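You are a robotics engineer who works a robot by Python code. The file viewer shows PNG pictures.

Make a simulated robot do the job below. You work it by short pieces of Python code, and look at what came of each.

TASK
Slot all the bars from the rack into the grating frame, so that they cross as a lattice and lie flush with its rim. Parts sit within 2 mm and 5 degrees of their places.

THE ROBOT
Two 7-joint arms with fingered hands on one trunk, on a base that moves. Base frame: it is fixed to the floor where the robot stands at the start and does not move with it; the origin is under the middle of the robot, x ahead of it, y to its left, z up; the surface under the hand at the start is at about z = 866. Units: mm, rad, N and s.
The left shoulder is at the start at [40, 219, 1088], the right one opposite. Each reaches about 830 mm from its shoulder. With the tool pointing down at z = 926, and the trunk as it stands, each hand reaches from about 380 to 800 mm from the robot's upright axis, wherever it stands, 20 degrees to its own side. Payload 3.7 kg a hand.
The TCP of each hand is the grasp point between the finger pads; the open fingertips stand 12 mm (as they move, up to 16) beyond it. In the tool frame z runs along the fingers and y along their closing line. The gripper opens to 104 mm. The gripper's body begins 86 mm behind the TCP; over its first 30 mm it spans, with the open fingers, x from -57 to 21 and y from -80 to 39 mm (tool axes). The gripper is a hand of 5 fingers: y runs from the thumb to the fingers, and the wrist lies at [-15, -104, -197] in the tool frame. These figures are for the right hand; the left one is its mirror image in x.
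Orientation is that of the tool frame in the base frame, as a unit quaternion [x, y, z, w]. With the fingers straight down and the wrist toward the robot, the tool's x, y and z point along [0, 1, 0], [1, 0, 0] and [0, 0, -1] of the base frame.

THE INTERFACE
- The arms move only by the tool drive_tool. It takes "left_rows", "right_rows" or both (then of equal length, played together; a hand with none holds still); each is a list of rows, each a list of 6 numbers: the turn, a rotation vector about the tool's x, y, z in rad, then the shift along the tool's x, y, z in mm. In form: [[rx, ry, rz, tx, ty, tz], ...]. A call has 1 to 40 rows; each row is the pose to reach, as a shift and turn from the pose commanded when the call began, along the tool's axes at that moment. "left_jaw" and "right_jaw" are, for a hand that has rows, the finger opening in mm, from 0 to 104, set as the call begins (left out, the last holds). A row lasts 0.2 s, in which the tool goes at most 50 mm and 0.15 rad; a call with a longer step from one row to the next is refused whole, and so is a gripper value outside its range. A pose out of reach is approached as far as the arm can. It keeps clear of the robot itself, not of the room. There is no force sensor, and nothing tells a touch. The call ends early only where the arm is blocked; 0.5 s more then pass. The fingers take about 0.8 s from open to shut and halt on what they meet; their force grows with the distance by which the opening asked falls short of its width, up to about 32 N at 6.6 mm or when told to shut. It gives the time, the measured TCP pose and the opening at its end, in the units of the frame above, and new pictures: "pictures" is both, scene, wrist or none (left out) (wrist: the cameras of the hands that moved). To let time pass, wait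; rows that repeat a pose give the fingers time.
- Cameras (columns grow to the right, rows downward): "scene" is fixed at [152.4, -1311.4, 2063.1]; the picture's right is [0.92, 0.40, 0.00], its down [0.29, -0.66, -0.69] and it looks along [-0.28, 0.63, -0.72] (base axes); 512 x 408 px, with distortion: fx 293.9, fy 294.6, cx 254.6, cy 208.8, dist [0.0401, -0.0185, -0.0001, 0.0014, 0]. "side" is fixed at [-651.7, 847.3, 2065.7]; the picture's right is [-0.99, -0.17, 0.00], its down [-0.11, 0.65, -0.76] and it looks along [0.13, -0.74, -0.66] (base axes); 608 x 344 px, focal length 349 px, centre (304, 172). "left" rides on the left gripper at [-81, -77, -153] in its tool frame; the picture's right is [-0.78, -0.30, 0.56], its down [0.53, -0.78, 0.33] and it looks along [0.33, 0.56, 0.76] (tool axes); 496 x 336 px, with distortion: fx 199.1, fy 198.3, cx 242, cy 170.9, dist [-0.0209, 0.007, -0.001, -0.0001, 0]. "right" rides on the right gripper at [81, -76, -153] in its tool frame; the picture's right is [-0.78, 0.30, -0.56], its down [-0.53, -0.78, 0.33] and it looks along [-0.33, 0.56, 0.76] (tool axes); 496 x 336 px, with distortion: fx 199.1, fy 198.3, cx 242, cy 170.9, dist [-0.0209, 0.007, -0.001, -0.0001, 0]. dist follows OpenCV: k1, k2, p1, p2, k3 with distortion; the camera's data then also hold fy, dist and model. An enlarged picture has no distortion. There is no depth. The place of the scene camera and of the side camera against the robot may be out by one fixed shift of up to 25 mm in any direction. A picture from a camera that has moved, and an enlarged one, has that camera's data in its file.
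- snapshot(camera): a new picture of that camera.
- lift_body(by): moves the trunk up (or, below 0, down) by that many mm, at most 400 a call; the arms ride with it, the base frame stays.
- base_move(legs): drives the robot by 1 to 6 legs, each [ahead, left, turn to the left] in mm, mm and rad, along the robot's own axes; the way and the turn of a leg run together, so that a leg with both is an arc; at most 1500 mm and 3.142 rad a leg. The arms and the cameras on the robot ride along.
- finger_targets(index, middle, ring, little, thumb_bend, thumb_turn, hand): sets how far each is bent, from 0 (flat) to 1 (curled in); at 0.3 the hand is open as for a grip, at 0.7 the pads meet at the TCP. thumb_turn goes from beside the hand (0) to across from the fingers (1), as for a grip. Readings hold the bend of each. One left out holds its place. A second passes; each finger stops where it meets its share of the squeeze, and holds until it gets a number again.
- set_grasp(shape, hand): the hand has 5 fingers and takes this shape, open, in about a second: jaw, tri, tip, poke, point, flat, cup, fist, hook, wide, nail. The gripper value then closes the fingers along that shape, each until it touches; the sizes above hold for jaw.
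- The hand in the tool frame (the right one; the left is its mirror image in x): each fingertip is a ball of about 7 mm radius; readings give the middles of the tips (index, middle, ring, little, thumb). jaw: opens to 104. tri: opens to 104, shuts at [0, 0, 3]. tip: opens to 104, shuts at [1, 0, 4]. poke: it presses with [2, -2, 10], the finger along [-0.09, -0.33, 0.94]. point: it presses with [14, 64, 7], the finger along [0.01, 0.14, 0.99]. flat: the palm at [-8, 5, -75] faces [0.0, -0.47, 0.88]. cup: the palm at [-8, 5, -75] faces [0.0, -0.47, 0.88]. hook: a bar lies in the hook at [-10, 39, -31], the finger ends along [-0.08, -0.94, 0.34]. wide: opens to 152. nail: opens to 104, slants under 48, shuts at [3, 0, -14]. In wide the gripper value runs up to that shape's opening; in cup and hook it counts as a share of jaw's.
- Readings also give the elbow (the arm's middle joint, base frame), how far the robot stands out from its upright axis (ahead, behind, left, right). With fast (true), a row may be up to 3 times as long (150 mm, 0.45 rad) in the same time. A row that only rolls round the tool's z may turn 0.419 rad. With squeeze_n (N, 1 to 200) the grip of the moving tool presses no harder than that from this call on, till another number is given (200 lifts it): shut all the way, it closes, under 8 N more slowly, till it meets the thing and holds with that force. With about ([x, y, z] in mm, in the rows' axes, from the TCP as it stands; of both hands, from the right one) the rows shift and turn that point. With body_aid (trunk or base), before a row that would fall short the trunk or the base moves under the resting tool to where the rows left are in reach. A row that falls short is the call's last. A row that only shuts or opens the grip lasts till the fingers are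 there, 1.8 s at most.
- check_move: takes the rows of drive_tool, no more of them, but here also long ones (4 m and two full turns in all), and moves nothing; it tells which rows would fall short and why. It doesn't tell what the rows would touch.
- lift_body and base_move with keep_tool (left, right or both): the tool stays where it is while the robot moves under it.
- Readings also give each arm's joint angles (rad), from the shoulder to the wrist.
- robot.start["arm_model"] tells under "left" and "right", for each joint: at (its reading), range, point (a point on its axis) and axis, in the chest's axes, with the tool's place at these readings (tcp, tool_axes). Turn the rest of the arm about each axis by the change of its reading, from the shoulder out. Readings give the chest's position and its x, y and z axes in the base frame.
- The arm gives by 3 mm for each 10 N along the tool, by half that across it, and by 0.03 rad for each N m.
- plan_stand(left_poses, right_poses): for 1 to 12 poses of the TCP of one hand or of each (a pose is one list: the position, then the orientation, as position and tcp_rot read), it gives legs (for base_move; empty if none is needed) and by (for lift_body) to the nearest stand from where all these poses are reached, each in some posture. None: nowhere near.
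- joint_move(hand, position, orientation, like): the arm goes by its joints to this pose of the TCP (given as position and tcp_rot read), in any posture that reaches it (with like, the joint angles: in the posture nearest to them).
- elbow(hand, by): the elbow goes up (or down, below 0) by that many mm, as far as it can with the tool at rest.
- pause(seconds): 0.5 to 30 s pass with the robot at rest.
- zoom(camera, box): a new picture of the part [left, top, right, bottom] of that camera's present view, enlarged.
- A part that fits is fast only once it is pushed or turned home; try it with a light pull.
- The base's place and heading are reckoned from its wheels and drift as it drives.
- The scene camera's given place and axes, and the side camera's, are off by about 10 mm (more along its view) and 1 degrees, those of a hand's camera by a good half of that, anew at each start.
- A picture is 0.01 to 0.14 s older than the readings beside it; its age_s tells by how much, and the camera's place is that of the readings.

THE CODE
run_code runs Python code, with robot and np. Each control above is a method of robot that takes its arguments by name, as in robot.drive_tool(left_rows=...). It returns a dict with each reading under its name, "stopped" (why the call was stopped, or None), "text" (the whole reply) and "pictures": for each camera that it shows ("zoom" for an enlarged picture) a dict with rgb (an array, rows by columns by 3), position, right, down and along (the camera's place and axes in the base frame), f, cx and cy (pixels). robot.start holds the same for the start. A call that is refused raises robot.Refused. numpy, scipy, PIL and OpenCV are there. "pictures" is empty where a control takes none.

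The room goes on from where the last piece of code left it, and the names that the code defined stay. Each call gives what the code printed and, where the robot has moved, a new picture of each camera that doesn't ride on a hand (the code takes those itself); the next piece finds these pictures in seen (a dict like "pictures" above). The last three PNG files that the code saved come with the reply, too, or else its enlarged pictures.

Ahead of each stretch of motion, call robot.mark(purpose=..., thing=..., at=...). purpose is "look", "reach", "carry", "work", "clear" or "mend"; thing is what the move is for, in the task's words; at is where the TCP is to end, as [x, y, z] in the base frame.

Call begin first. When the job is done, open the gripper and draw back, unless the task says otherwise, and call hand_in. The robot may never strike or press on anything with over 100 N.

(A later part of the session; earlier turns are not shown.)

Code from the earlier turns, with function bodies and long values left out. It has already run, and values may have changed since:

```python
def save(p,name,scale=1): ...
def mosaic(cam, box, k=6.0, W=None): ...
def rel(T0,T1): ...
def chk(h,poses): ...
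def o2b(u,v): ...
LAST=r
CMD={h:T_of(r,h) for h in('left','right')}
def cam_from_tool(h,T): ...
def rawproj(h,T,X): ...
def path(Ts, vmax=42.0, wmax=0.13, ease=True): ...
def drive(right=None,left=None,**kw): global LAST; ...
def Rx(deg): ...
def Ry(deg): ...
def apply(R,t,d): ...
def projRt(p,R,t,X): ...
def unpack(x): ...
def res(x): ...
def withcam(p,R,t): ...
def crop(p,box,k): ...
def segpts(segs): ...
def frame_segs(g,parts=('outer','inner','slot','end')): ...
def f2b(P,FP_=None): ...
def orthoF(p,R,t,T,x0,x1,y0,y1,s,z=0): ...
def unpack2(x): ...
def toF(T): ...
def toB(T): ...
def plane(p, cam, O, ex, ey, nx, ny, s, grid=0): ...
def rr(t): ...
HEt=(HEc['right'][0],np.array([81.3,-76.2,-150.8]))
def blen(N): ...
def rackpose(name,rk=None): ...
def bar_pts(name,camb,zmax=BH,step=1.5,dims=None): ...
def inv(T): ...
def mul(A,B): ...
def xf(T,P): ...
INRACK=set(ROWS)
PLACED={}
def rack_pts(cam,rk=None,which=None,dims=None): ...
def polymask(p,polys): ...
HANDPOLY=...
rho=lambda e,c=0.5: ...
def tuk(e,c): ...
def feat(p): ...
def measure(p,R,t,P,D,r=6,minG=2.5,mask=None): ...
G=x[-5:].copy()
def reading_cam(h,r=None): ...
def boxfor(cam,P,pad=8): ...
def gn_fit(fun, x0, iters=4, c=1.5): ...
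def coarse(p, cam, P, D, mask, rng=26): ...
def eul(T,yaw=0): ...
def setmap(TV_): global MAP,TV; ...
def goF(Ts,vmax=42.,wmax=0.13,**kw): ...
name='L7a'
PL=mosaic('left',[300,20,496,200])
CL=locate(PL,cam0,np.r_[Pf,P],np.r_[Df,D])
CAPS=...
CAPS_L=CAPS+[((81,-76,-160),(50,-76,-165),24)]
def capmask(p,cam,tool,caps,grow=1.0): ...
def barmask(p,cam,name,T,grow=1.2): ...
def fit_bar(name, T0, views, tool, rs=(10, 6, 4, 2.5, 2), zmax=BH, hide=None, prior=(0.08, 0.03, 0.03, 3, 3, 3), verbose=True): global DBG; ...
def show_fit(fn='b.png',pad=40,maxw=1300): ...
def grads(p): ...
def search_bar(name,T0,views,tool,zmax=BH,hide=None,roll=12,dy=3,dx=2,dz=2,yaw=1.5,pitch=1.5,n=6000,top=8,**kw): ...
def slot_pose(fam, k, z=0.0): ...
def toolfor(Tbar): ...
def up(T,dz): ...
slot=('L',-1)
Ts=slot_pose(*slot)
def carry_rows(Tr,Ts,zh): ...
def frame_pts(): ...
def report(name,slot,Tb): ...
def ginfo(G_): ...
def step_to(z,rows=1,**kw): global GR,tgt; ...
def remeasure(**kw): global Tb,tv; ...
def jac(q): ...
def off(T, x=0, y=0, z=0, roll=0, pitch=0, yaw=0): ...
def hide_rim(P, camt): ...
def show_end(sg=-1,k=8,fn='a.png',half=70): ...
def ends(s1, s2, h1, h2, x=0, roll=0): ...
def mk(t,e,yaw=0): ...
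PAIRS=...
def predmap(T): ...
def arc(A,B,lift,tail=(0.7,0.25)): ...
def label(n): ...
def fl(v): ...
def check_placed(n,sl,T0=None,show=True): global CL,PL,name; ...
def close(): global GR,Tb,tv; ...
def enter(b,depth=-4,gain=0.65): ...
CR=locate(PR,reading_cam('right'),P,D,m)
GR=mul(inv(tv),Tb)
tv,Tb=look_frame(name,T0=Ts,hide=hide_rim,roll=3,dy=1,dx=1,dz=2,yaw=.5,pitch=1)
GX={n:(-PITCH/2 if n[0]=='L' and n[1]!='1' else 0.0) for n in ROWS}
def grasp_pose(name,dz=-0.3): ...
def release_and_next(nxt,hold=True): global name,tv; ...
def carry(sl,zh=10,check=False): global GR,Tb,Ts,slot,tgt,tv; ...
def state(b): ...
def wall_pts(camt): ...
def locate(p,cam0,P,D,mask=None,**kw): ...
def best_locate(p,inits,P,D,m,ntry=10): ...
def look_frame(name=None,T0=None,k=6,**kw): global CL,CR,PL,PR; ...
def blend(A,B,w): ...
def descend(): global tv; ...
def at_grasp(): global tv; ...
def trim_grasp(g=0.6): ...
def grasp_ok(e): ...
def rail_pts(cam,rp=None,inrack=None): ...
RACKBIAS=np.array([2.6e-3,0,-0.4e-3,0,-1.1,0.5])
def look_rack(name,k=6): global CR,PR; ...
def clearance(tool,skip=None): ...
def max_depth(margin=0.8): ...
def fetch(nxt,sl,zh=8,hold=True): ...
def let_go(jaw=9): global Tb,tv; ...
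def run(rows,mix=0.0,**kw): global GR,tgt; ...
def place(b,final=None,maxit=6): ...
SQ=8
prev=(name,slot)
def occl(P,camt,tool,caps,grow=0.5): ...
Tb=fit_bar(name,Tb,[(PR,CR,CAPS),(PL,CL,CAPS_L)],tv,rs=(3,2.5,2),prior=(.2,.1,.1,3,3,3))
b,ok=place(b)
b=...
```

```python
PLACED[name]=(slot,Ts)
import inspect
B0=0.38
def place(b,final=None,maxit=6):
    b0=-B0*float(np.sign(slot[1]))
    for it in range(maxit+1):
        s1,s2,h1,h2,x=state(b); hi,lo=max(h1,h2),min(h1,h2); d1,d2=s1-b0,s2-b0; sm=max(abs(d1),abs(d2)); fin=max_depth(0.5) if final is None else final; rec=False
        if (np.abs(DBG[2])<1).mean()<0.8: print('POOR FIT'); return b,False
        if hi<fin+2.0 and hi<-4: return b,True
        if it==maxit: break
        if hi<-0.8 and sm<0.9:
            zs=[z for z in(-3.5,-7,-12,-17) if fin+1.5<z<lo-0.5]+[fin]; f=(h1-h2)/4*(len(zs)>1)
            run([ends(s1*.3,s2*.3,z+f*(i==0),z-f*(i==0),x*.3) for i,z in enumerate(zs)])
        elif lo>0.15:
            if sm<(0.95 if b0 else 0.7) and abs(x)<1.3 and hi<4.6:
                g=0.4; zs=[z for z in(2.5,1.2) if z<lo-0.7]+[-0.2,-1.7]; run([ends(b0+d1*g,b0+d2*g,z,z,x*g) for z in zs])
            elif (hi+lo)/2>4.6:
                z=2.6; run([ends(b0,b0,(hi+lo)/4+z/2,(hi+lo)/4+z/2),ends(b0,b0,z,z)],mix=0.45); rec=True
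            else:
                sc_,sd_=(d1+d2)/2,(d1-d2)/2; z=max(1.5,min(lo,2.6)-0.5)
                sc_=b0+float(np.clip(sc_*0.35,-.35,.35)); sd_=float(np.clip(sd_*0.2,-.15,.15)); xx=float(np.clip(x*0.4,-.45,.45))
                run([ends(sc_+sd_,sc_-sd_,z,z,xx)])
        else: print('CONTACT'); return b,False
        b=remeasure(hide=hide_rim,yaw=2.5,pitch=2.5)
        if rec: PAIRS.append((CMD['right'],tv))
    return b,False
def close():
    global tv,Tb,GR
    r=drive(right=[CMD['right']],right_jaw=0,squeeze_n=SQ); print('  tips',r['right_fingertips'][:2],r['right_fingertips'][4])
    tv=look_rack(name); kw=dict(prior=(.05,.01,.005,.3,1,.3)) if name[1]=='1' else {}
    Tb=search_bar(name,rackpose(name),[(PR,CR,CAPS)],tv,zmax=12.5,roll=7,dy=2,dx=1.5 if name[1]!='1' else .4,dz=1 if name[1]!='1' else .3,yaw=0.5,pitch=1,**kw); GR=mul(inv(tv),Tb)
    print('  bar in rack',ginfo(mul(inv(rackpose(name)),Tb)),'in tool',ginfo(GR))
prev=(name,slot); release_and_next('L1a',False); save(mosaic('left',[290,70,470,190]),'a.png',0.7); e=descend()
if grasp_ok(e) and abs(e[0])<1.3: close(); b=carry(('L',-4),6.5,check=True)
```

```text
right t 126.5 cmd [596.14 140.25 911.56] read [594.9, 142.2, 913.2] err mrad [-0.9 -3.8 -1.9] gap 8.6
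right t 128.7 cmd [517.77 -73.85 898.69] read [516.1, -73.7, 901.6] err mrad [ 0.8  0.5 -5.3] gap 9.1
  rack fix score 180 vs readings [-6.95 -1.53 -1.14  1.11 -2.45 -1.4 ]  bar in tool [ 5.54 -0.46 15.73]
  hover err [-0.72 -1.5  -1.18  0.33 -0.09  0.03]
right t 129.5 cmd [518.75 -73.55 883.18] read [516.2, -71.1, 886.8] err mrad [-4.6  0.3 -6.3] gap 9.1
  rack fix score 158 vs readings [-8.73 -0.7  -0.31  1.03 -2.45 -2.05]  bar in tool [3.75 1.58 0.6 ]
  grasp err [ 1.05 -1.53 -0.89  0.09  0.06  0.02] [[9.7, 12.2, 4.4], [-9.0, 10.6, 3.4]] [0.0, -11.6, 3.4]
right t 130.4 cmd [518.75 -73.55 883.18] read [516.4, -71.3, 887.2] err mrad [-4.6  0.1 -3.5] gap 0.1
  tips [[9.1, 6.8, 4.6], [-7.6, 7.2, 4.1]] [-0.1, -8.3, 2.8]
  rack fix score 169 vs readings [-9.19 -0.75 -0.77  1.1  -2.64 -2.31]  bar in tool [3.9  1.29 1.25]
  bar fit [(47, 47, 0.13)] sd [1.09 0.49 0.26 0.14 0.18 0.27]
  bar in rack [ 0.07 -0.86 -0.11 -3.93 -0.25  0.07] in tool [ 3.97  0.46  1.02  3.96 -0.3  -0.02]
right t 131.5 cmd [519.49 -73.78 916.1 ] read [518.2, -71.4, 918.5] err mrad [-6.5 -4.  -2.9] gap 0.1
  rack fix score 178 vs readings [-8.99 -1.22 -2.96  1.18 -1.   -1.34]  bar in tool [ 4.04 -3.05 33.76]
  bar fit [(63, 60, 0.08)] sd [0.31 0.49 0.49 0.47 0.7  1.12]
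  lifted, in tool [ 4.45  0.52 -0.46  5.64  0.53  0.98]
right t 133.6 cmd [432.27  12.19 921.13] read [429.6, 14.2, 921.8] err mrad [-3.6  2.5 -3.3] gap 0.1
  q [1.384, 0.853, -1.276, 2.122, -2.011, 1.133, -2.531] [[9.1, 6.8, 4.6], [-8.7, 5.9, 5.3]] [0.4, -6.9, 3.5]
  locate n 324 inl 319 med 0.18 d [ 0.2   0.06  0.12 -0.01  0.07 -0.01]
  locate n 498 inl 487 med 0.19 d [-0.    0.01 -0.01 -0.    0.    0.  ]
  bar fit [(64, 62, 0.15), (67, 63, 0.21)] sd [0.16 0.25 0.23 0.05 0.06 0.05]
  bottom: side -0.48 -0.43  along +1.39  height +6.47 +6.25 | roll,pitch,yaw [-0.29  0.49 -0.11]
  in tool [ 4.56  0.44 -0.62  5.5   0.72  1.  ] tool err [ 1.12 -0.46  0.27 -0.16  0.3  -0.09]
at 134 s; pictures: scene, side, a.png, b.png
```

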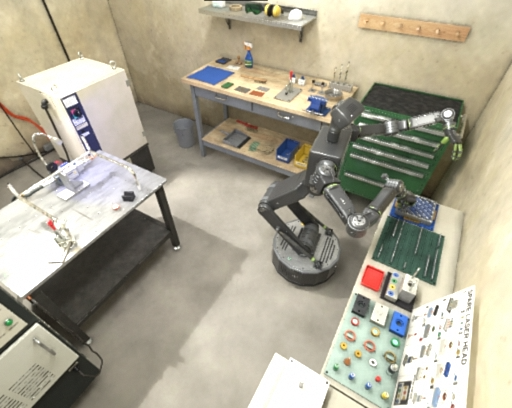

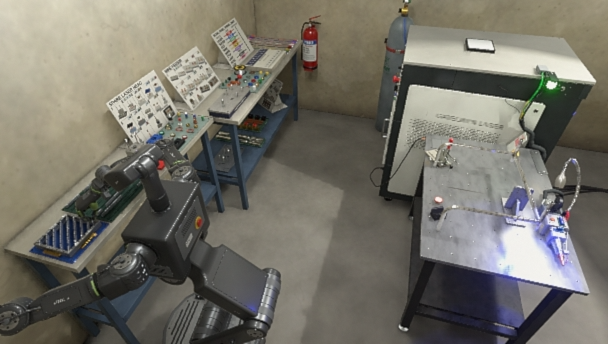

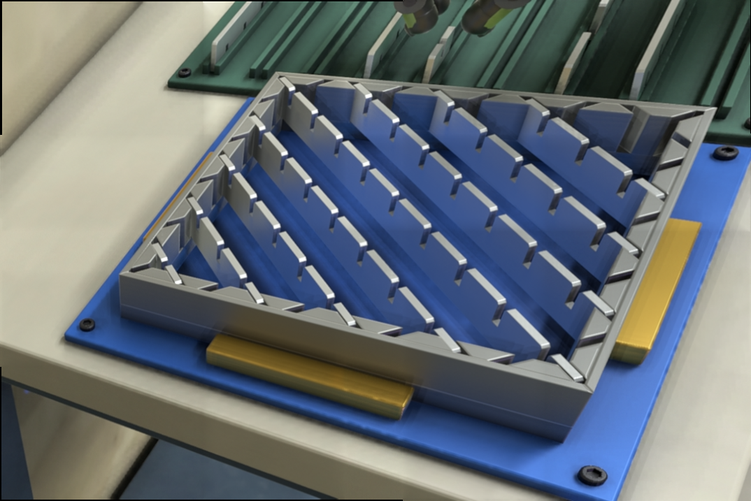

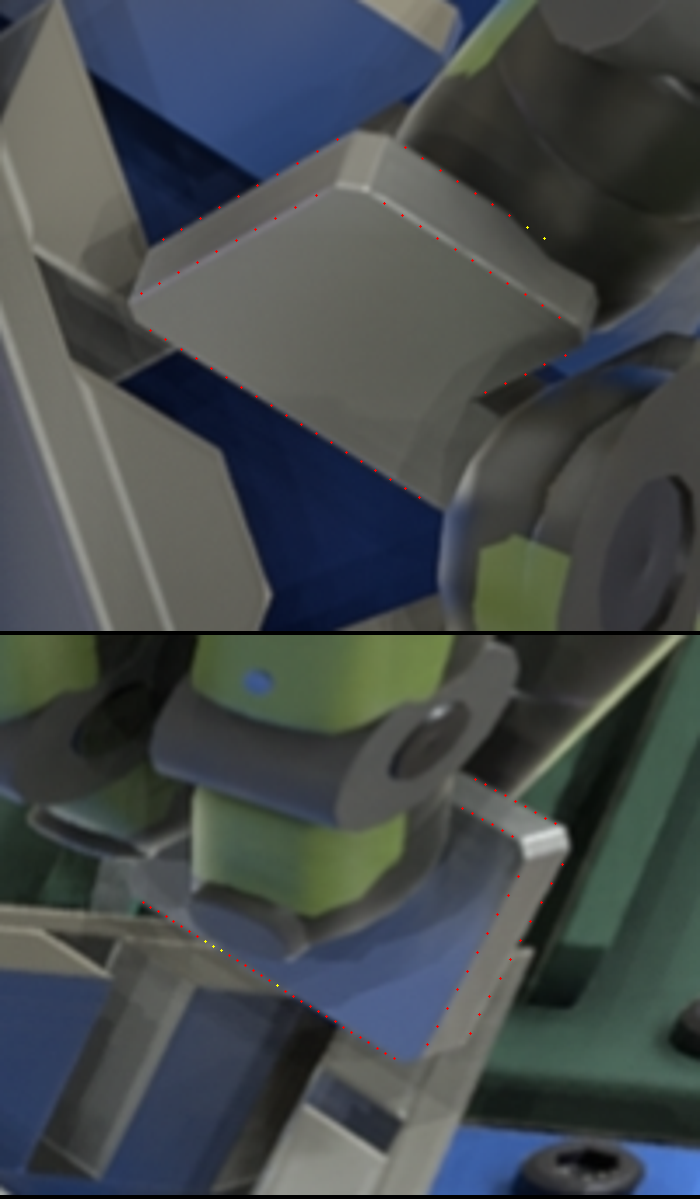

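```python
b,ok=place(b); print(ok)
if ok: b=let_go()
```

```text
right t 134.2 cmd [433.42  12.   917.3 ] read [429.5, 14.3, 918.8] err mrad [-2.4  2.4 -6.8] gap 0.1
  q [1.381, 0.848, -1.283, 2.119, -2.023, 1.134, -2.531] [[9.1, 6.8, 4.6], [-8.7, 5.9, 5.3]] [0.4, -6.9, 3.5]
  locate n 325 inl 323 med 0.18 d [ 0.08 -0.13  0.16  0.03  0.03 -0.02]
  locate n 484 inl 474 med 0.17 d [-0.    0.    0.01 -0.   -0.    0.  ]
  bar fit [(64, 62, 0.14), (68, 66, 0.16)] sd [0.16 0.24 0.23 0.05 0.06 0.04]
  bottom: side +0.58 +0.73  along +0.56  height +2.90 +2.76 | roll,pitch,yaw [-0.08  0.3  -0.33]
  in tool [ 4.45  0.53 -0.43  5.48  0.99  0.77] tool err [ 0.56  0.19 -0.4  -0.07  0.05 -0.08]
right t 135.2 cmd [433.44  11.72 912.8 ] read [431.6, 14.4, 914.1] err mrad [-2.1 -2.  -7.5] gap 0.1
  q [1.374, 0.846, -1.29, 2.119, -2.039, 1.134, -2.532] [[9.1, 6.8, 4.6], [-8.7, 5.9, 5.3]] [0.4, -6.9, 3.5]
  locate n 317 inl 311 med 0.22 d [ 0.08 -0.09  0.11  0.02  0.03 -0.  ]
  locate n 476 inl 465 med 0.17 d [ 0.   -0.01 -0.    0.01  0.   -0.  ]
  bar fit [(56, 55, 0.21), (57, 56, 0.12)] sd [0.2  0.29 0.27 0.06 0.06 0.05]
  bottom: side +0.89 +0.83  along -0.29  height -0.65 -1.30 | roll,pitch,yaw [-0.78  1.45  0.13]
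  in tool [ 4.22  0.52 -0.81  4.59  2.6   1.31] tool err [-0.82  0.17 -0.32  0.1  -0.17 -0.21]
CONTACT
False
at 135 s; pictures: scene, side, b.png
```

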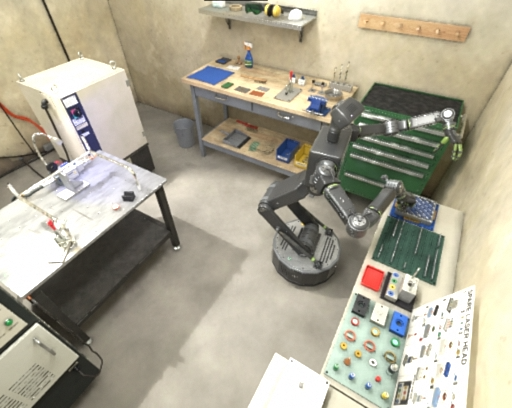

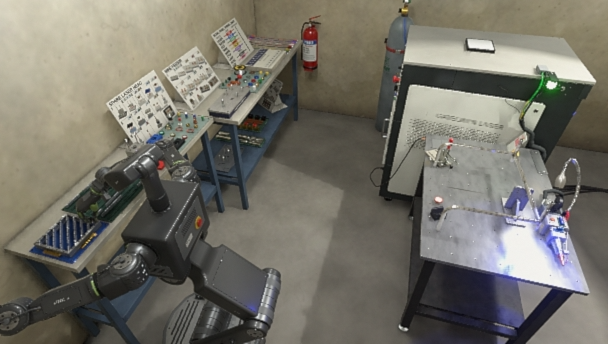

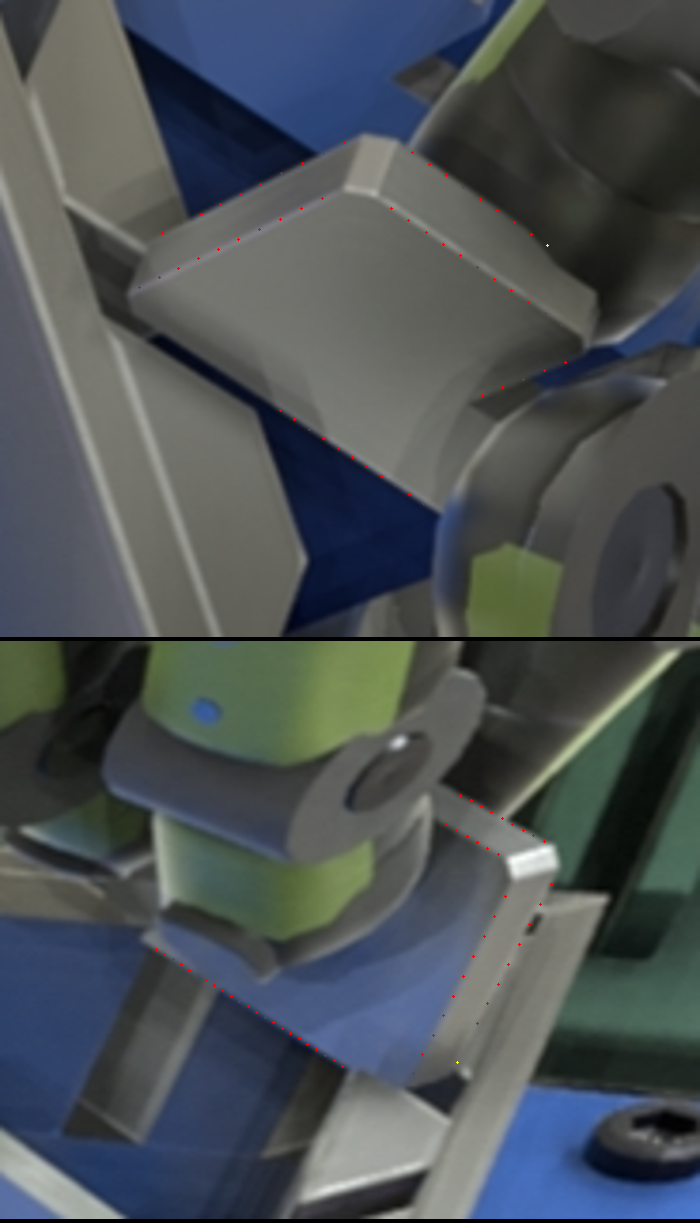

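```python
run([ends(0.3,0.3,-0.9,-1.2,-0.1),ends(0.15,0.15,-1.8,-1.9,-0.1),ends(0.15,0.15,-3,-3,-0.1)]); b=remeasure(hide=hide_rim,yaw=2.5,pitch=2.5)
b,ok=place(b); print(ok)
if ok: b=let_go()
```

```text
right t 136.1 cmd [432.67  11.99 910.9 ] read [430.5, 13.8, 912.2] err mrad [ 3.1 -1.8 -6.6] gap 0.1
  q [1.384, 0.831, -1.3, 2.121, -2.053, 1.164, -2.527] [[9.1, 6.8, 4.6], [-8.7, 5.9, 5.3]] [0.4, -6.9, 3.5]
  locate n 315 inl 310 med 0.19 d [ 0.11 -0.04  0.08  0.    0.03  0.01]
  locate n 469 inl 459 med 0.17 d [-0.    0.02  0.   -0.01 -0.    0.  ]
  bar fit [(52, 50, 0.23), (54, 53, 0.15)] sd [0.23 0.31 0.29 0.06 0.07 0.05]
  bottom: side +0.17 +0.11  along -0.53  height -2.74 -2.69 | roll,pitch,yaw [-0.69 -0.11  0.13]
  in tool [ 4.28  0.36 -1.07  3.79  2.58  1.38] tool err [-0.46 -0.08 -0.03  0.11 -0.1   0.07]
right t 137.0 cmd [432.57  12.36 906.86] read [430.5, 12.3, 908.1] err mrad [ 0.  -3.8 -7.3] gap 0.1
  q [1.381, 0.829, -1.304, 2.119, -2.051, 1.164, -2.529] [[9.1, 6.8, 4.6], [-8.7, 5.9, 5.3]] [0.4, -6.9, 3.5]
  locate n 307 inl 301 med 0.23 d [ 0.17 -0.    0.05 -0.    0.04  0.02]
  locate n 456 inl 447 med 0.15 d [ 0.01 -0.03  0.01  0.02  0.   -0.  ]
  bar fit [(43, 38, 0.18), (48, 47, 0.11)] sd [0.3  0.37 0.34 0.06 0.07 0.06]
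  bottom: side -0.29 -0.38  along -0.01  height -6.24 -6.18 | roll,pitch,yaw [-0.76 -0.14  0.2 ]
  in tool [ 4.27  0.49 -1.05  3.24  2.42  1.47] tool err [ 0.21 -0.74 -0.61 -0.19 -0.    0.08]
True
right t 138.3 cmd [432.57  12.36 906.86] read [430.2, 14.1, 909.2] err mrad [ 0.  -3.8 -7.3] gap 6.5
  bar fit [(11, 11, 0.07), (32, 32, 0.06)] sd [0.59 0.73 0.49 0.11 0.08 0.13]
  share 0.92  bottom: side -0.15 -0.03  along -0.02  height -20.06 -19.86 | roll,pitch,yaw [-0.19 -0.45 -0.26]
at 138 s; pictures: scene, side, b.png
```

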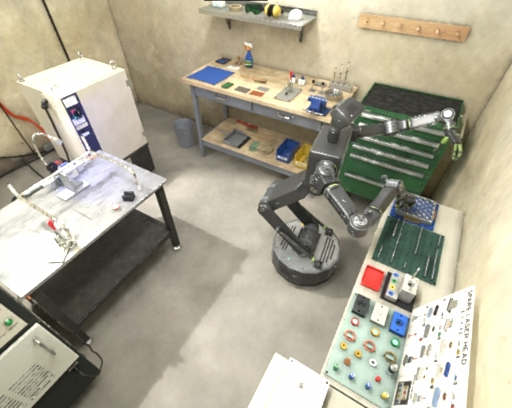

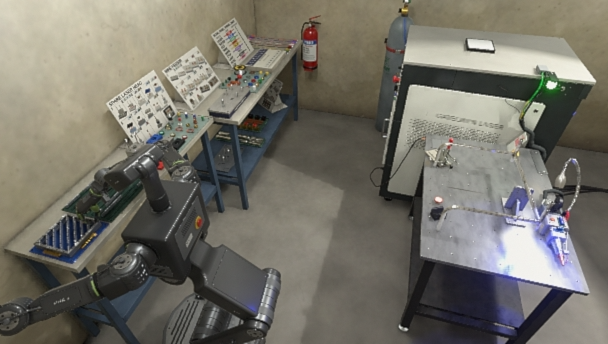

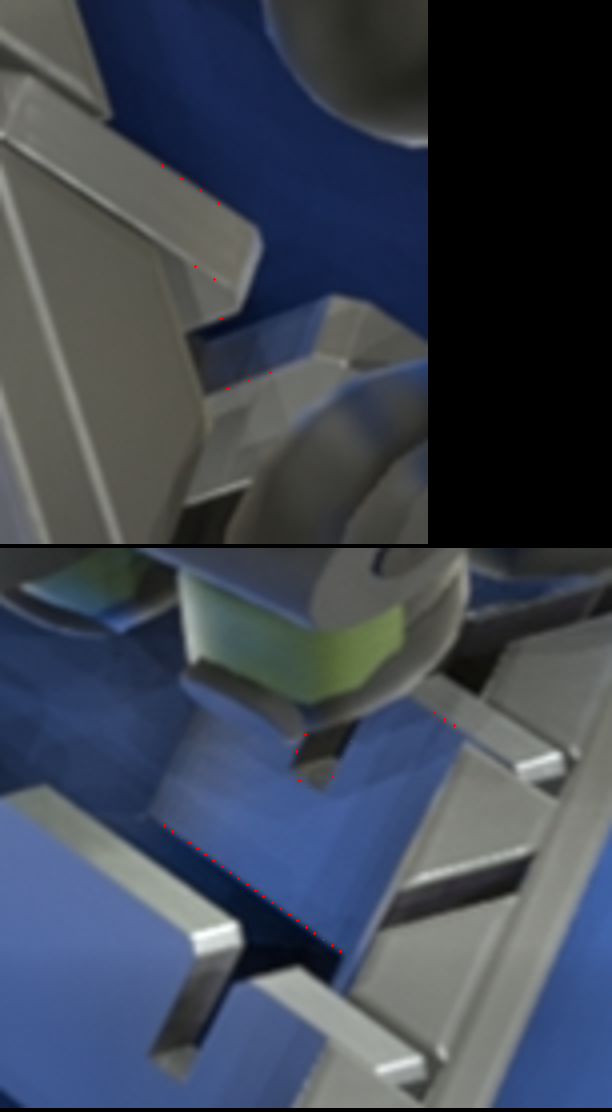

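```python
PLACED[name]=(slot,Ts)
def _locate(p,cam0,P,D,mask=None,rs=(9,6,4,2.5,2),docoarse=True,verbose=True,prior=(.004,.004,.004,3,3,3),ref=None):
    x=np.zeros(6); x0=np.zeros(6) if ref is None else np.array(rel(cam0,ref))
    if docoarse:
        sh,dep=coarse(p,cam0,P,D,mask); x[3:5]=-sh*dep/p['f']
    for r_ in rs:
        m,n,w=measure(p,*apply(*cam0,x),P,D,r=r_,mask=mask); k=w>0; Pk,m,n,w=P[k],m[k],n[k],w[k]
        x,e,w,Cv=gn_fit(lambda x:(((projRt(p,*apply(*cam0,x),Pk)-m)*n).sum(1),w,(x-x0)/np.array(prior)),x,3,c=max(1.0,r_*0.5))
    if verbose: print('  locate n',len(e),'inl',int((np.abs(e)<1).sum()),'med',np.median(np.abs(e)).round(2))
    return apply(*cam0,x)
def look_rack(name,k=6):
    global PR,CR
    cam0=reading_cam('right'); T=rackpose(name); P,D=rack_pts(cam0); Pf,Df=frame_segs(G,('outer',)); Pr,Dr,kk=rail_pts(cam0); kk[-150:]&=(np.arange(150)%3==0)
    if name in INRACK:
        Pb,Db=bar_pts(name,xf(inv(T),cam0[1]),zmax=12.5,step=1.0); P=np.r_[P,xf(T,Pb)]; D=np.r_[D,Db@T[0].T]
    P=np.r_[P,Pf,Pr[kk]];D=np.r_[D,Df,Dr[kk]]
    PR=mosaic('right',[60,40,310,270],k); cam1=apply(*cam0,RACKBIAS); m=polymask(PR,[HANDPOLY])
    if name not in INRACK: m|=barmask(PR,cam1,name,mul(mul(cam1,inv(HEt)),GR),5)
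    def sc(c_):
        mm,n,w=measure(PR,*c_,P,D,r=2,mask=m); return (w*np.exp(-0.5*(((projRt(PR,*c_,P)-mm)*n).sum(1)/0.5)**2)).sum()
    CR=max([_locate(PR,c_,P,D,m,verbose=False,docoarse=dc,rs=rs_,prior=(.0007,.0007,.0007,.6,.6,.6),ref=cam1) for c_ in(cam0,cam1) for dc,rs_ in((True,(9,6,4,2.5,2)),(True,(4,3,2)),(False,(8,5,3,2)))],key=sc)
    tv=mul(CR,inv(HEt)); print('  rack fix score %d'%sc(CR),'vs readings',np.array(rel(cam1,CR))*[1e3,1e3,1e3,1,1,1],' bar in tool',xf(inv(tv),T[1])); return tv
G0=(Rx(6),np.array([0,0.5,-0.7]))
print(LAST['chest position'],LAST['trunk travel left (down, up)'])
for k,n in((0,'U9'),(-4,'U1a'),(4,'U1b'),(-3,'U3b')):
    g=predmap(up(grasp_pose(n),15)); P_=[g,predmap(mul(up(slot_pose('U',k),45),inv(G0))),predmap(mul(up(slot_pose('U',k),11),inv(G0)))]
    print(k,P_[-1][1],chk('right',P_)['text'].split('\n')[0])
```

```text
[-28.0, 103.8, 1088.8] [-326.0, 146.0]
0 [511.76  79.92 903.71] every row is in reach
-4 [447.6  161.36 903.97] every row is in reach
4 [575.5   -1.74 903.55] every row is in reach
-3 [463.69 141.02 903.9 ] every row is in reach
at 138 s; pictures: scene, side
```

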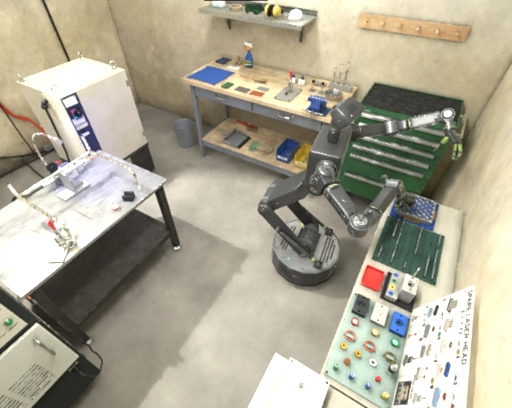

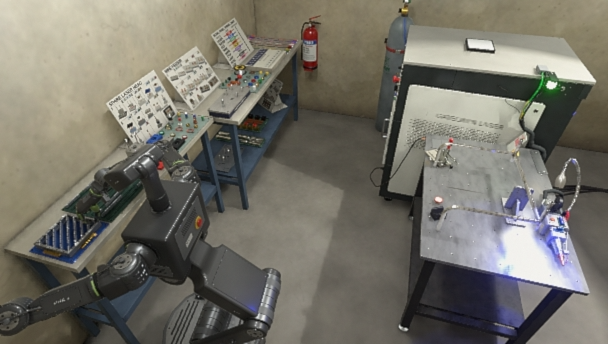

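```python
SQ=10
def survey():
    global PL,CL,name
    P,D=frame_pts(); PL=mosaic('left',boxfor(CL,np.r_[P,P+[0,0,15]],4)); m=capmask(PL,CL,tv,CAPS_L,3); CL=locate(PL,CL,P,D,m,rs=(4,2.5,2),verbose=False); keep=name
    for n,(sl,T0) in list(PLACED.items()):
        name=n
        try:
            T=fit_bar(n,slot_pose(*sl),[(PL,CL,CAPS_L)],tv,rs=(4,2.5,2),hide=hide_rim,prior=(.01,.003,.002,.5,.15,.15),verbose=False); print(n,sl,len(DBG[2]),end=''); report(n,sl,T)
        except Exception as ex: print(n,ex)
    name=keep; save(PL,'a.png',1.2)
release_and_next('U9',False); survey(); e=descend()
if not grasp_ok(e) and np.abs(e[:3]).max()<3 and np.abs(e[3:]).max()<1: e=trim_grasp()
if grasp_ok(e): close(); b=carry(('U',0),12,check=True); save(PR,'c.png',0.5)
```

```text
right t 139.3 cmd [432.57  12.36 911.86] read [429.4, 13.6, 913.0] err mrad [ 0.  -3.9 -4.7] gap 8.9
right t 142.0 cmd [ 441.64 -222.62  898.43] read [441.1, -219.7, 899.7] err mrad [ 3.4 -0.7 -7.2] gap 8.6
  rack fix score 859 vs readings [-0.94 -0.13 -0.38  1.17 -0.58 -1.91]  bar in tool [-0.68 -1.51 12.82]
  hover err [ 0.67 -0.5   1.74  0.16  0.07 -0.15]
L7a ('L', -1) 504  bottom: side -0.24 -0.15  along +0.02  height -19.76 -19.89 | roll,pitch,yaw [-0.06  0.04 -0.03]
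L9 ('L', 0) 590  bottom: side -0.04 +0.07  along -0.41  height -19.90 -19.98 | roll,pitch,yaw [-0.12  0.02 -0.03]
L7b ('L', 1) 472  bottom: side +0.45 +0.32  along -0.29  height -20.17 -20.24 | roll,pitch,yaw [-0.14  0.02  0.04]
L5a ('L', 2) 327  bottom: side +0.05 +0.01  along -0.57  height -19.92 -19.97 | roll,pitch,yaw [-0.15  0.02  0.02]
L5b ('L', -2) 345  bottom: side +0.14 +0.26  along -0.58  height -20.15 -20.18 | roll,pitch,yaw [ 0.12  0.01 -0.05]
L3a ('L', -3) 212  bottom: side +0.17 +0.22  along +0.07  height -20.19 -20.22 | roll,pitch,yaw [ 0.01  0.02 -0.03]
L3b ('L', 3) 170  bottom: side -0.10 -0.11  along -0.23  height -19.91 -19.92 | roll,pitch,yaw [-0.1   0.    0.01]
L1b ('L', 4) 22  bottom: side +0.21 +0.21  along -0.06  height -20.06 -20.07 | roll,pitch,yaw [-0.04  0.01 -0.01]
L1a ('L', -4) 52  bottom: side -0.08 -0.08  along +0.15  height -19.94 -19.94 | roll,pitch,yaw [ 0.04 -0.01  0.  ]
right t 143.0 cmd [ 441.74 -222.97  884.36] read [440.6, -221.3, 885.5] err mrad [-4.8  4.3 -1. ] gap 8.6
  rack fix score 777 vs readings [ 0.75  1.88 -0.71  0.44 -0.47 -1.37]  bar in tool [-0.    0.23 -0.34]
  grasp err [ 0.01 -0.19  0.04 -0.19  0.24  0.37] [[9.2, 11.0, 2.9], [-9.3, 11.0, 3.8]] [-0.1, -12.6, 3.0]
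right t 143.9 cmd [ 441.74 -222.97  884.36] read [440.6, -221.6, 885.0] err mrad [-0.6  2.2  4.5] gap 0.0
  tips [[9.2, 5.6, 3.8], [-8.8, 5.9, 2.9]] [-0.2, -8.1, 2.3]
  rack fix score 567 vs readings [-3.7   2.32 -2.16  0.28 -1.88 -1.22]  bar in tool [ 0.   -0.22 -0.63]
  bar fit [(290, 279, 0.09)] sd [0.34 0.25 0.15 0.08 0.2  0.34]
  bar in rack [-0.13 -0.51 -0.56 -3.24 -0.43  0.35] in tool [-0.13 -0.64 -1.25  4.69 -0.56 -0.17]
right t 144.9 cmd [ 442.11 -222.88  916.75] read [439.4, -220.5, 917.0] err mrad [-4.3  1.9 -1.5] gap 1.0
  rack fix score 532 vs readings [-0.44 -0.18  0.01 -0.23  1.2  -1.22]  bar in tool [ 0.09 -1.6  31.87]
  bar fit [(392, 379, 0.09)] sd [0.07 0.2  0.12 0.07 0.15 0.25]
  lifted, in tool [-0.19 -0.26 -1.63  5.47 -0.27 -0.39]
right t 147.9 cmd [512.37  79.44 923.73] read [510.0, 81.3, 926.7] err mrad [-2.  -0.3 -7.2] gap 1.0
  q [1.805, 0.035, -1.805, 1.382, -1.906, 1.834, -0.97] [[8.1, 6.0, 3.7], [-8.8, 5.9, 2.9]] [0.9, -7.3, 1.7]
  locate n 332 inl 328 med 0.13
  locate n 386 inl 364 med 0.24
  bar fit [(373, 358, 0.09), (620, 592, 0.17)] sd [0.06 0.03 0.02 0.03 0.03 0.04]
  bottom: side -0.67 +1.54  along +0.05  height +11.51 +9.93 | roll,pitch,yaw [ 0.22  0.39 -0.54]
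  in tool [-0.09 -0.26 -1.48  5.82  0.01 -0.62] tool err [-0.19  0.38  1.17 -0.12  0.14 -0.28]
at 148 s; pictures: scene, side, a.png, b.png, c.png
```

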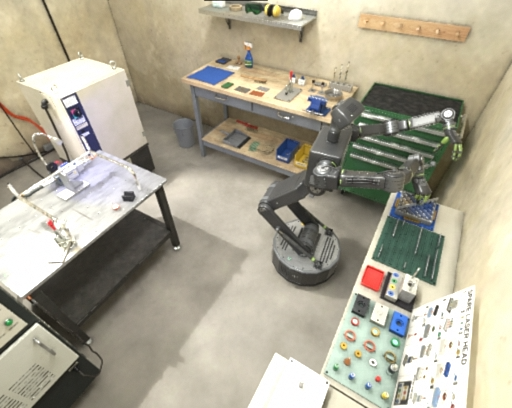

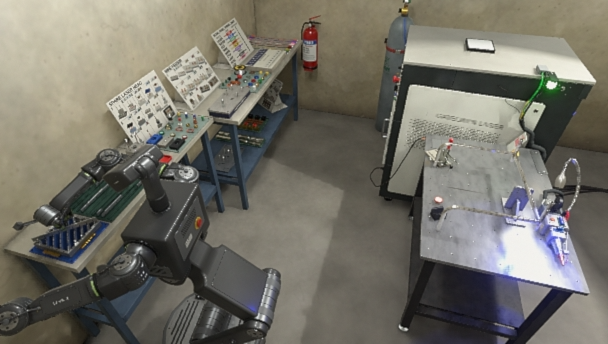

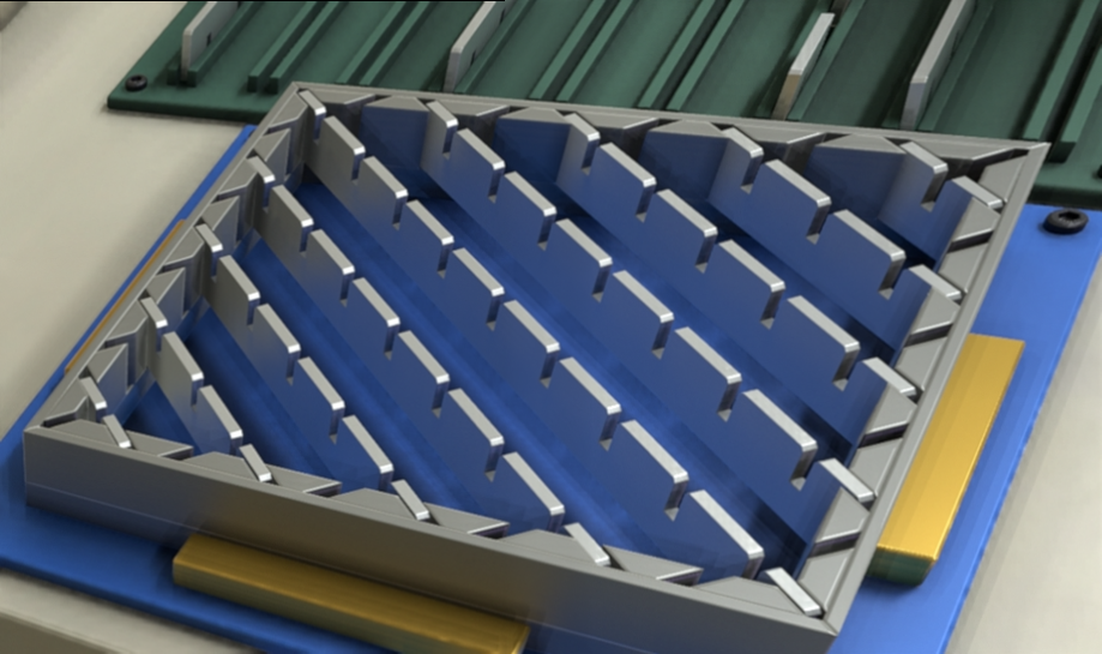

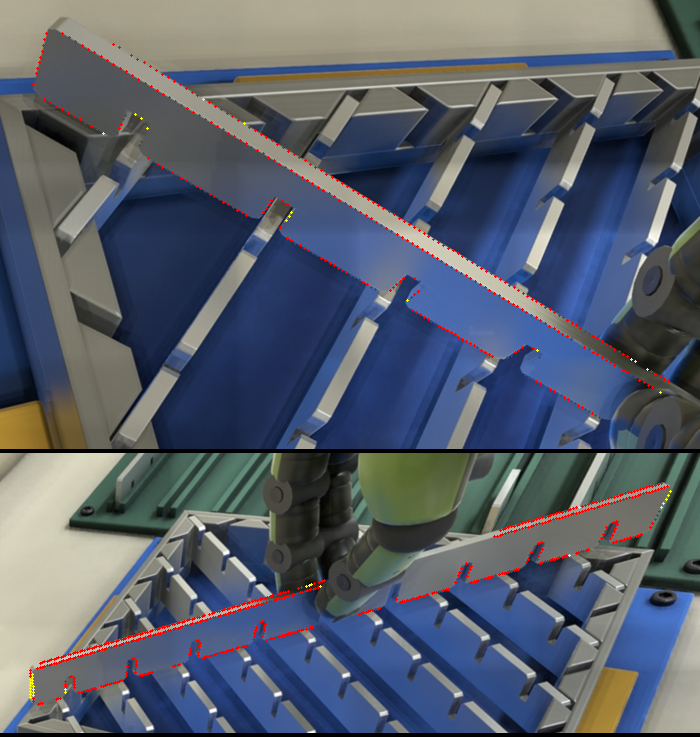

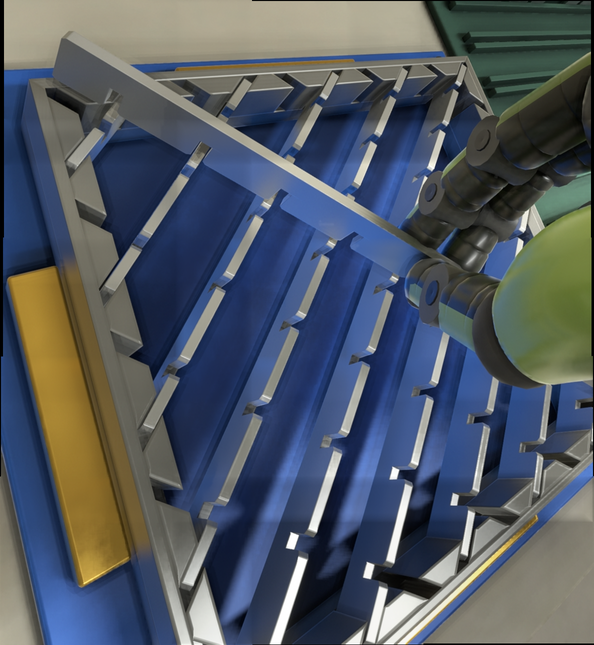

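```python
B0=0.25
print(max_depth(0.5)); b,ok=place(b); print(ok)
if ok: b=let_go()
```

```text
-5.75
right t 148.7 cmd [512.15  79.82 915.47] read [510.7, 81.8, 917.2] err mrad [-0.9  3.6 -9.2] gap 1.0
  q [1.791, 0.026, -1.813, 1.374, -1.911, 1.831, -0.958] [[8.1, 6.0, 3.7], [-8.8, 5.9, 2.9]] [0.9, -7.3, 1.7]
  locate n 325 inl 322 med 0.14
  locate n 351 inl 327 med 0.24
  bar fit [(384, 369, 0.06), (642, 611, 0.12)] sd [0.06 0.03 0.02 0.02 0.03 0.04]
  bottom: side -0.01 +0.20  along +0.63  height +2.69 +1.62 | roll,pitch,yaw [ 0.2   0.26 -0.05]
  in tool [-0.11 -0.18 -1.4   5.84 -0.   -0.61] tool err [ 0.57  0.03  0.38  0.18  0.28 -0.04]
right t 149.4 cmd [511.84  79.73 911.62] read [510.1, 82.1, 913.5] err mrad [-6.2  3.  -7.6] gap 1.0
  q [1.785, 0.021, -1.822, 1.374, -1.918, 1.831, -0.953] [[8.1, 6.0, 3.7], [-8.8, 5.9, 2.9]] [0.9, -7.3, 1.7]
  locate n 325 inl 323 med 0.17
  locate n 353 inl 329 med 0.25
  bar fit [(375, 359, 0.08), (596, 579, 0.15)] sd [0.06 0.03 0.03 0.03 0.04 0.04]
  bottom: side -0.06 +0.55  along +0.23  height -1.08 -1.80 | roll,pitch,yaw [-0.33  0.18 -0.15]
  in tool [-0.13 -0.26 -1.5   5.79  0.11 -0.68] tool err [-0.07  0.2  -0.15 -0.28  0.08 -0.05]
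right t 150.3 cmd [511.69  79.72 907.3 ] read [511.1, 81.4, 908.5] err mrad [-4.2  8.4 -0.1] gap 0.0
  q [1.775, 0.021, -1.822, 1.368, -1.916, 1.827, -0.944] [[9.5, 4.9, 3.6], [-8.8, 5.9, 2.9]] [0.3, -7.3, 3.5]
  locate n 322 inl 310 med 0.19
  locate n 369 inl 345 med 0.24
  bar fit [(358, 346, 0.07), (525, 510, 0.13)] sd [0.06 0.04 0.03 0.03 0.04 0.05]
  bottom: side -0.09 +0.34  along +0.53  height -5.47 -7.46 | roll,pitch,yaw [-0.63  0.49 -0.1 ]
  in tool [ 0.16 -0.48 -1.19  5.03  0.4  -1.15] tool err [ 0.01 -0.02  0.38  0.14  0.18  0.45]
True
right t 151.7 cmd [511.69  79.72 907.3 ] read [510.0, 81.7, 908.7] err mrad [-4.2  8.4 -0.1] gap 10.2
  bar fit [(293, 289, 0.07), (326, 325, 0.1)] sd [0.07 0.06 0.05 0.08 0.06 0.07]
  share 1.05  bottom: side +0.32 +0.34  along -0.56  height -19.85 -20.15 | roll,pitch,yaw [-0.16  0.07 -0.01]
at 152 s; pictures: scene, side, b.png
```

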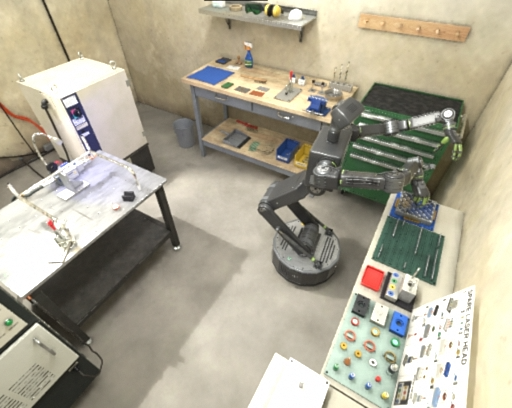

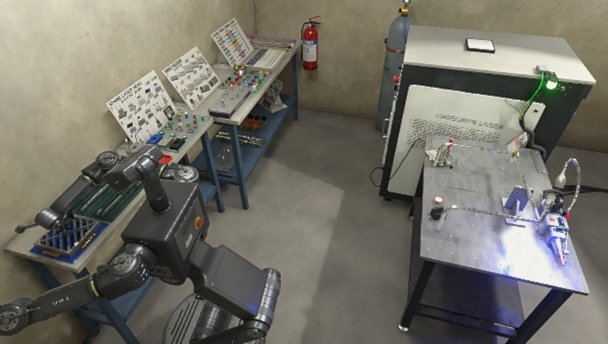

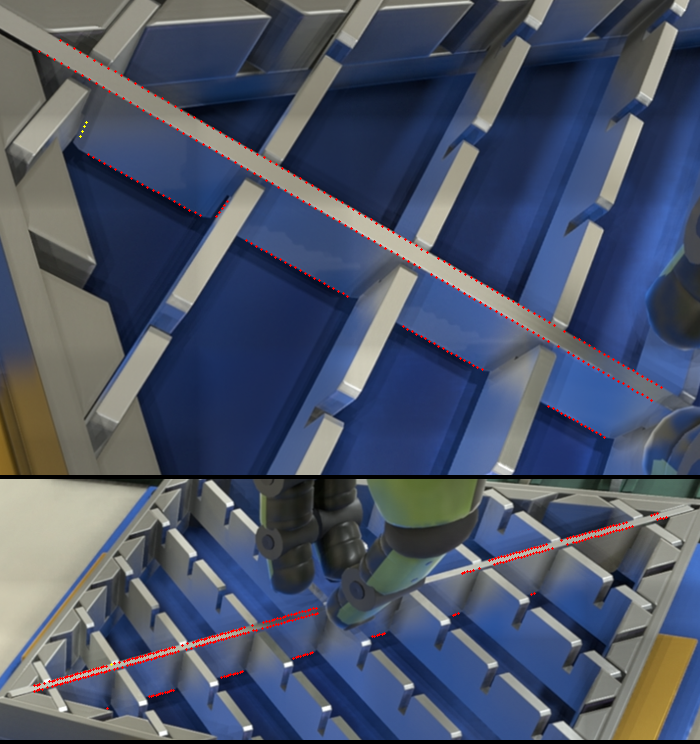

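```python
def cycle(nxt,sl,zh=8):
    global b
    PLACED[name]=(slot,Ts)
    release_and_next(nxt,False); e=descend()
    if not grasp_ok(e) and np.abs(e[:3]).max()<3 and np.abs(e[3:]).max()<1: e=trim_grasp()
    if not grasp_ok(e): print('GRASP OFF'); return False
    close(); b=carry(sl,zh,check=True)
    if b is None: return False
    b,ok=place(b); print('placed' if ok else 'NOT IN')
    if ok: b=let_go()
    return ok
cycle('U7a',('U',-1),9)
```

```text
right t 152.5 cmd [511.69  79.72 912.3 ] read [510.7, 80.8, 915.2] err mrad [-1.   5.4 -2.2] gap 8.7
right t 155.1 cmd [ 538.02 -150.33  898.4 ] read [537.6, -147.8, 900.7] err mrad [-3.6  3.7  1.4] gap 8.6
  rack fix score 430 vs readings [-0.39 -0.03 -0.06 -0.22  1.56 -0.58]  bar in tool [ 0.64 -2.33 15.23]
  hover err [-0.74  0.23 -0.67 -0.17  0.32  0.24]
right t 156.0 cmd [ 537.96 -149.98  883.06] read [536.4, -147.2, 886.4] err mrad [ 0.2 -1.8 -4.2] gap 8.6
  rack fix score 382 vs readings [ 0.14 -0.88 -0.64  0.44 -0.39 -0.17]  bar in tool [-0.2   0.34  0.43]
  grasp err [ 0.2  -0.29 -0.73  0.03 -0.17 -0.19] [[8.6, 11.1, 4.1], [-9.3, 11.6, 3.6]] [0.3, -13.1, 3.5]
right t 156.9 cmd [ 537.96 -149.98  883.06] read [537.3, -147.7, 886.2] err mrad [ 0.2 -1.8 -4.2] gap 0.2
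  tips [[8.2, 7.1, 4.0], [-9.3, 7.3, 3.9]] [0.5, -7.7, 3.8]
  rack fix score 313 vs readings [ 0.13  1.55 -0.03 -0.34 -0.5  -0.29]  bar in tool [-0.26  0.53 -0.22]
  bar fit [(222, 216, 0.11)] sd [0.45 0.49 0.31 0.09 0.21 0.35]
  bar in rack [-0.27  0.07  0.22 -1.36 -0.02  0.1 ] in tool [-0.53  0.56  0.01  6.66  0.23  0.15]
right t 158.0 cmd [ 537.98 -149.87  916.29] read [537.2, -147.0, 917.7] err mrad [-5.2 -4.8 -4. ] gap 0.2
  rack fix score 145 vs readings [-0.72 -0.18  1.06  0.4   0.73 -0.4 ]  bar in tool [-0.89 -2.78 32.15]
  bar fit [(298, 289, 0.12)] sd [0.09 0.31 0.19 0.07 0.17 0.26]
  lifted, in tool [-0.38  0.15 -0.43  6.37 -0.06  0.56]
right t 160.7 cmd [495.88 100.63 923.  ] read [492.7, 103.7, 923.8] err mrad [-4.2  3.1 -3.7] gap 0.2
  q [1.824, -0.028, -1.82, 1.389, -1.868, 1.85, -0.918] [[8.1, 5.9, 3.8], [-9.4, 5.9, 2.6]] [0.5, -7.7, 3.8]
  locate n 387 inl 378 med 0.16
  locate n 377 inl 358 med 0.21
  bar fit [(293, 283, 0.12), (429, 416, 0.12)] sd [0.07 0.05 0.04 0.03 0.05 0.06]
  bottom: side -1.42 -0.02  along +0.14  height +10.05 +7.55 | roll,pitch,yaw [-0.3   0.79 -0.44]
  in tool [-0.52  0.22 -0.61  6.17  0.56  0.1 ] tool err [ 0.01 -0.91  0.29 -0.1   0.19  0.08]
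right t 161.6 cmd [496.47 100.07 916.68] read [493.9, 102.3, 919.0] err mrad [-6.2  2.4 -4. ] gap 0.2
  q [1.78, -0.026, -1.784, 1.368, -1.913, 1.885, -0.939] [[8.1, 5.9, 3.8], [-9.4, 5.9, 2.6]] [0.5, -7.7, 3.8]
  locate n 387 inl 378 med 0.16
  locate n 371 inl 350 med 0.21
  bar fit [(296, 268, 0.09), (430, 403, 0.14)] sd [0.07 0.05 0.04 0.04 0.05 0.06]
  bottom: side +0.93 +0.72  along +0.46  height +3.68 +3.14 | roll,pitch,yaw [-0.24  0.17  0.07]
  in tool [-0.33  0.02 -0.97  6.08  0.61  0.08] tool err [ 0.2   0.78 -0.39 -0.16  0.11  0.09]
right t 162.5 cmd [496.11 100.14 911.57] read [494.1, 103.4, 913.2] err mrad [-1.5 -2.2 -3.4] gap 0.2
  q [1.772, -0.028, -1.787, 1.363, -1.911, 1.878, -0.942] [[8.1, 5.9, 3.8], [-9.4, 5.9, 2.6]] [0.5, -7.7, 3.8]
  locate n 376 inl 368 med 0.19
  locate n 339 inl 315 med 0.21
  bar fit [(286, 271, 0.06), (386, 363, 0.1)] sd [0.07 0.05 0.04 0.03 0.05 0.06]
  bottom: side +0.19 +0.88  along +0.14  height -3.34 -1.67 | roll,pitch,yaw [ 1.19 -0.53 -0.21]
  in tool [-0.57  0.14 -0.69  7.08  0.34 -0.16] tool err [ 0.39  0.25  0.58  0.19 -0.24 -0.04]
right t 163.2 cmd [495.42 100.58 907.84] read [494.1, 103.8, 908.8] err mrad [-5.6 -0.5 -9. ] gap 0.2
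  q [1.745, -0.03, -1.772, 1.375, -1.958, 1.902, -0.927] [[8.1, 5.9, 3.8], [-9.4, 5.9, 2.6]] [-1.1, -7.0, 3.2]
  locate n 374 inl 360 med 0.19
  locate n 335 inl 311 med 0.2
  bar fit [(273, 254, 0.09), (327, 314, 0.09)] sd [0.07 0.06 0.04 0.04 0.05 0.07]
  bottom: side +0.31 +0.45  along -0.15  height -7.00 -5.35 | roll,pitch,yaw [-1.18 -0.52 -0.05]
  in tool [-0.76  0.1  -0.31  5.99 -0.27 -0.03] tool err [ 0.17 -0.13 -0.47 -0.08  0.09 -0.14]
placed
right t 164.5 cmd [495.42 100.58 907.84] read [494.3, 103.8, 909.2] err mrad [-4.4  2.1 -8.9] gap 8.2
  bar fit [(212, 211, 0.04), (208, 203, 0.08)] sd [0.09 0.12 0.1  0.1  0.09 0.12]
  share 1.05  bottom: side +0.19 +0.25  along -0.08  height -19.85 -20.04 | roll,pitch,yaw [-0.18  0.06 -0.02]
at 164 s; pictures: scene, side, b.png
```

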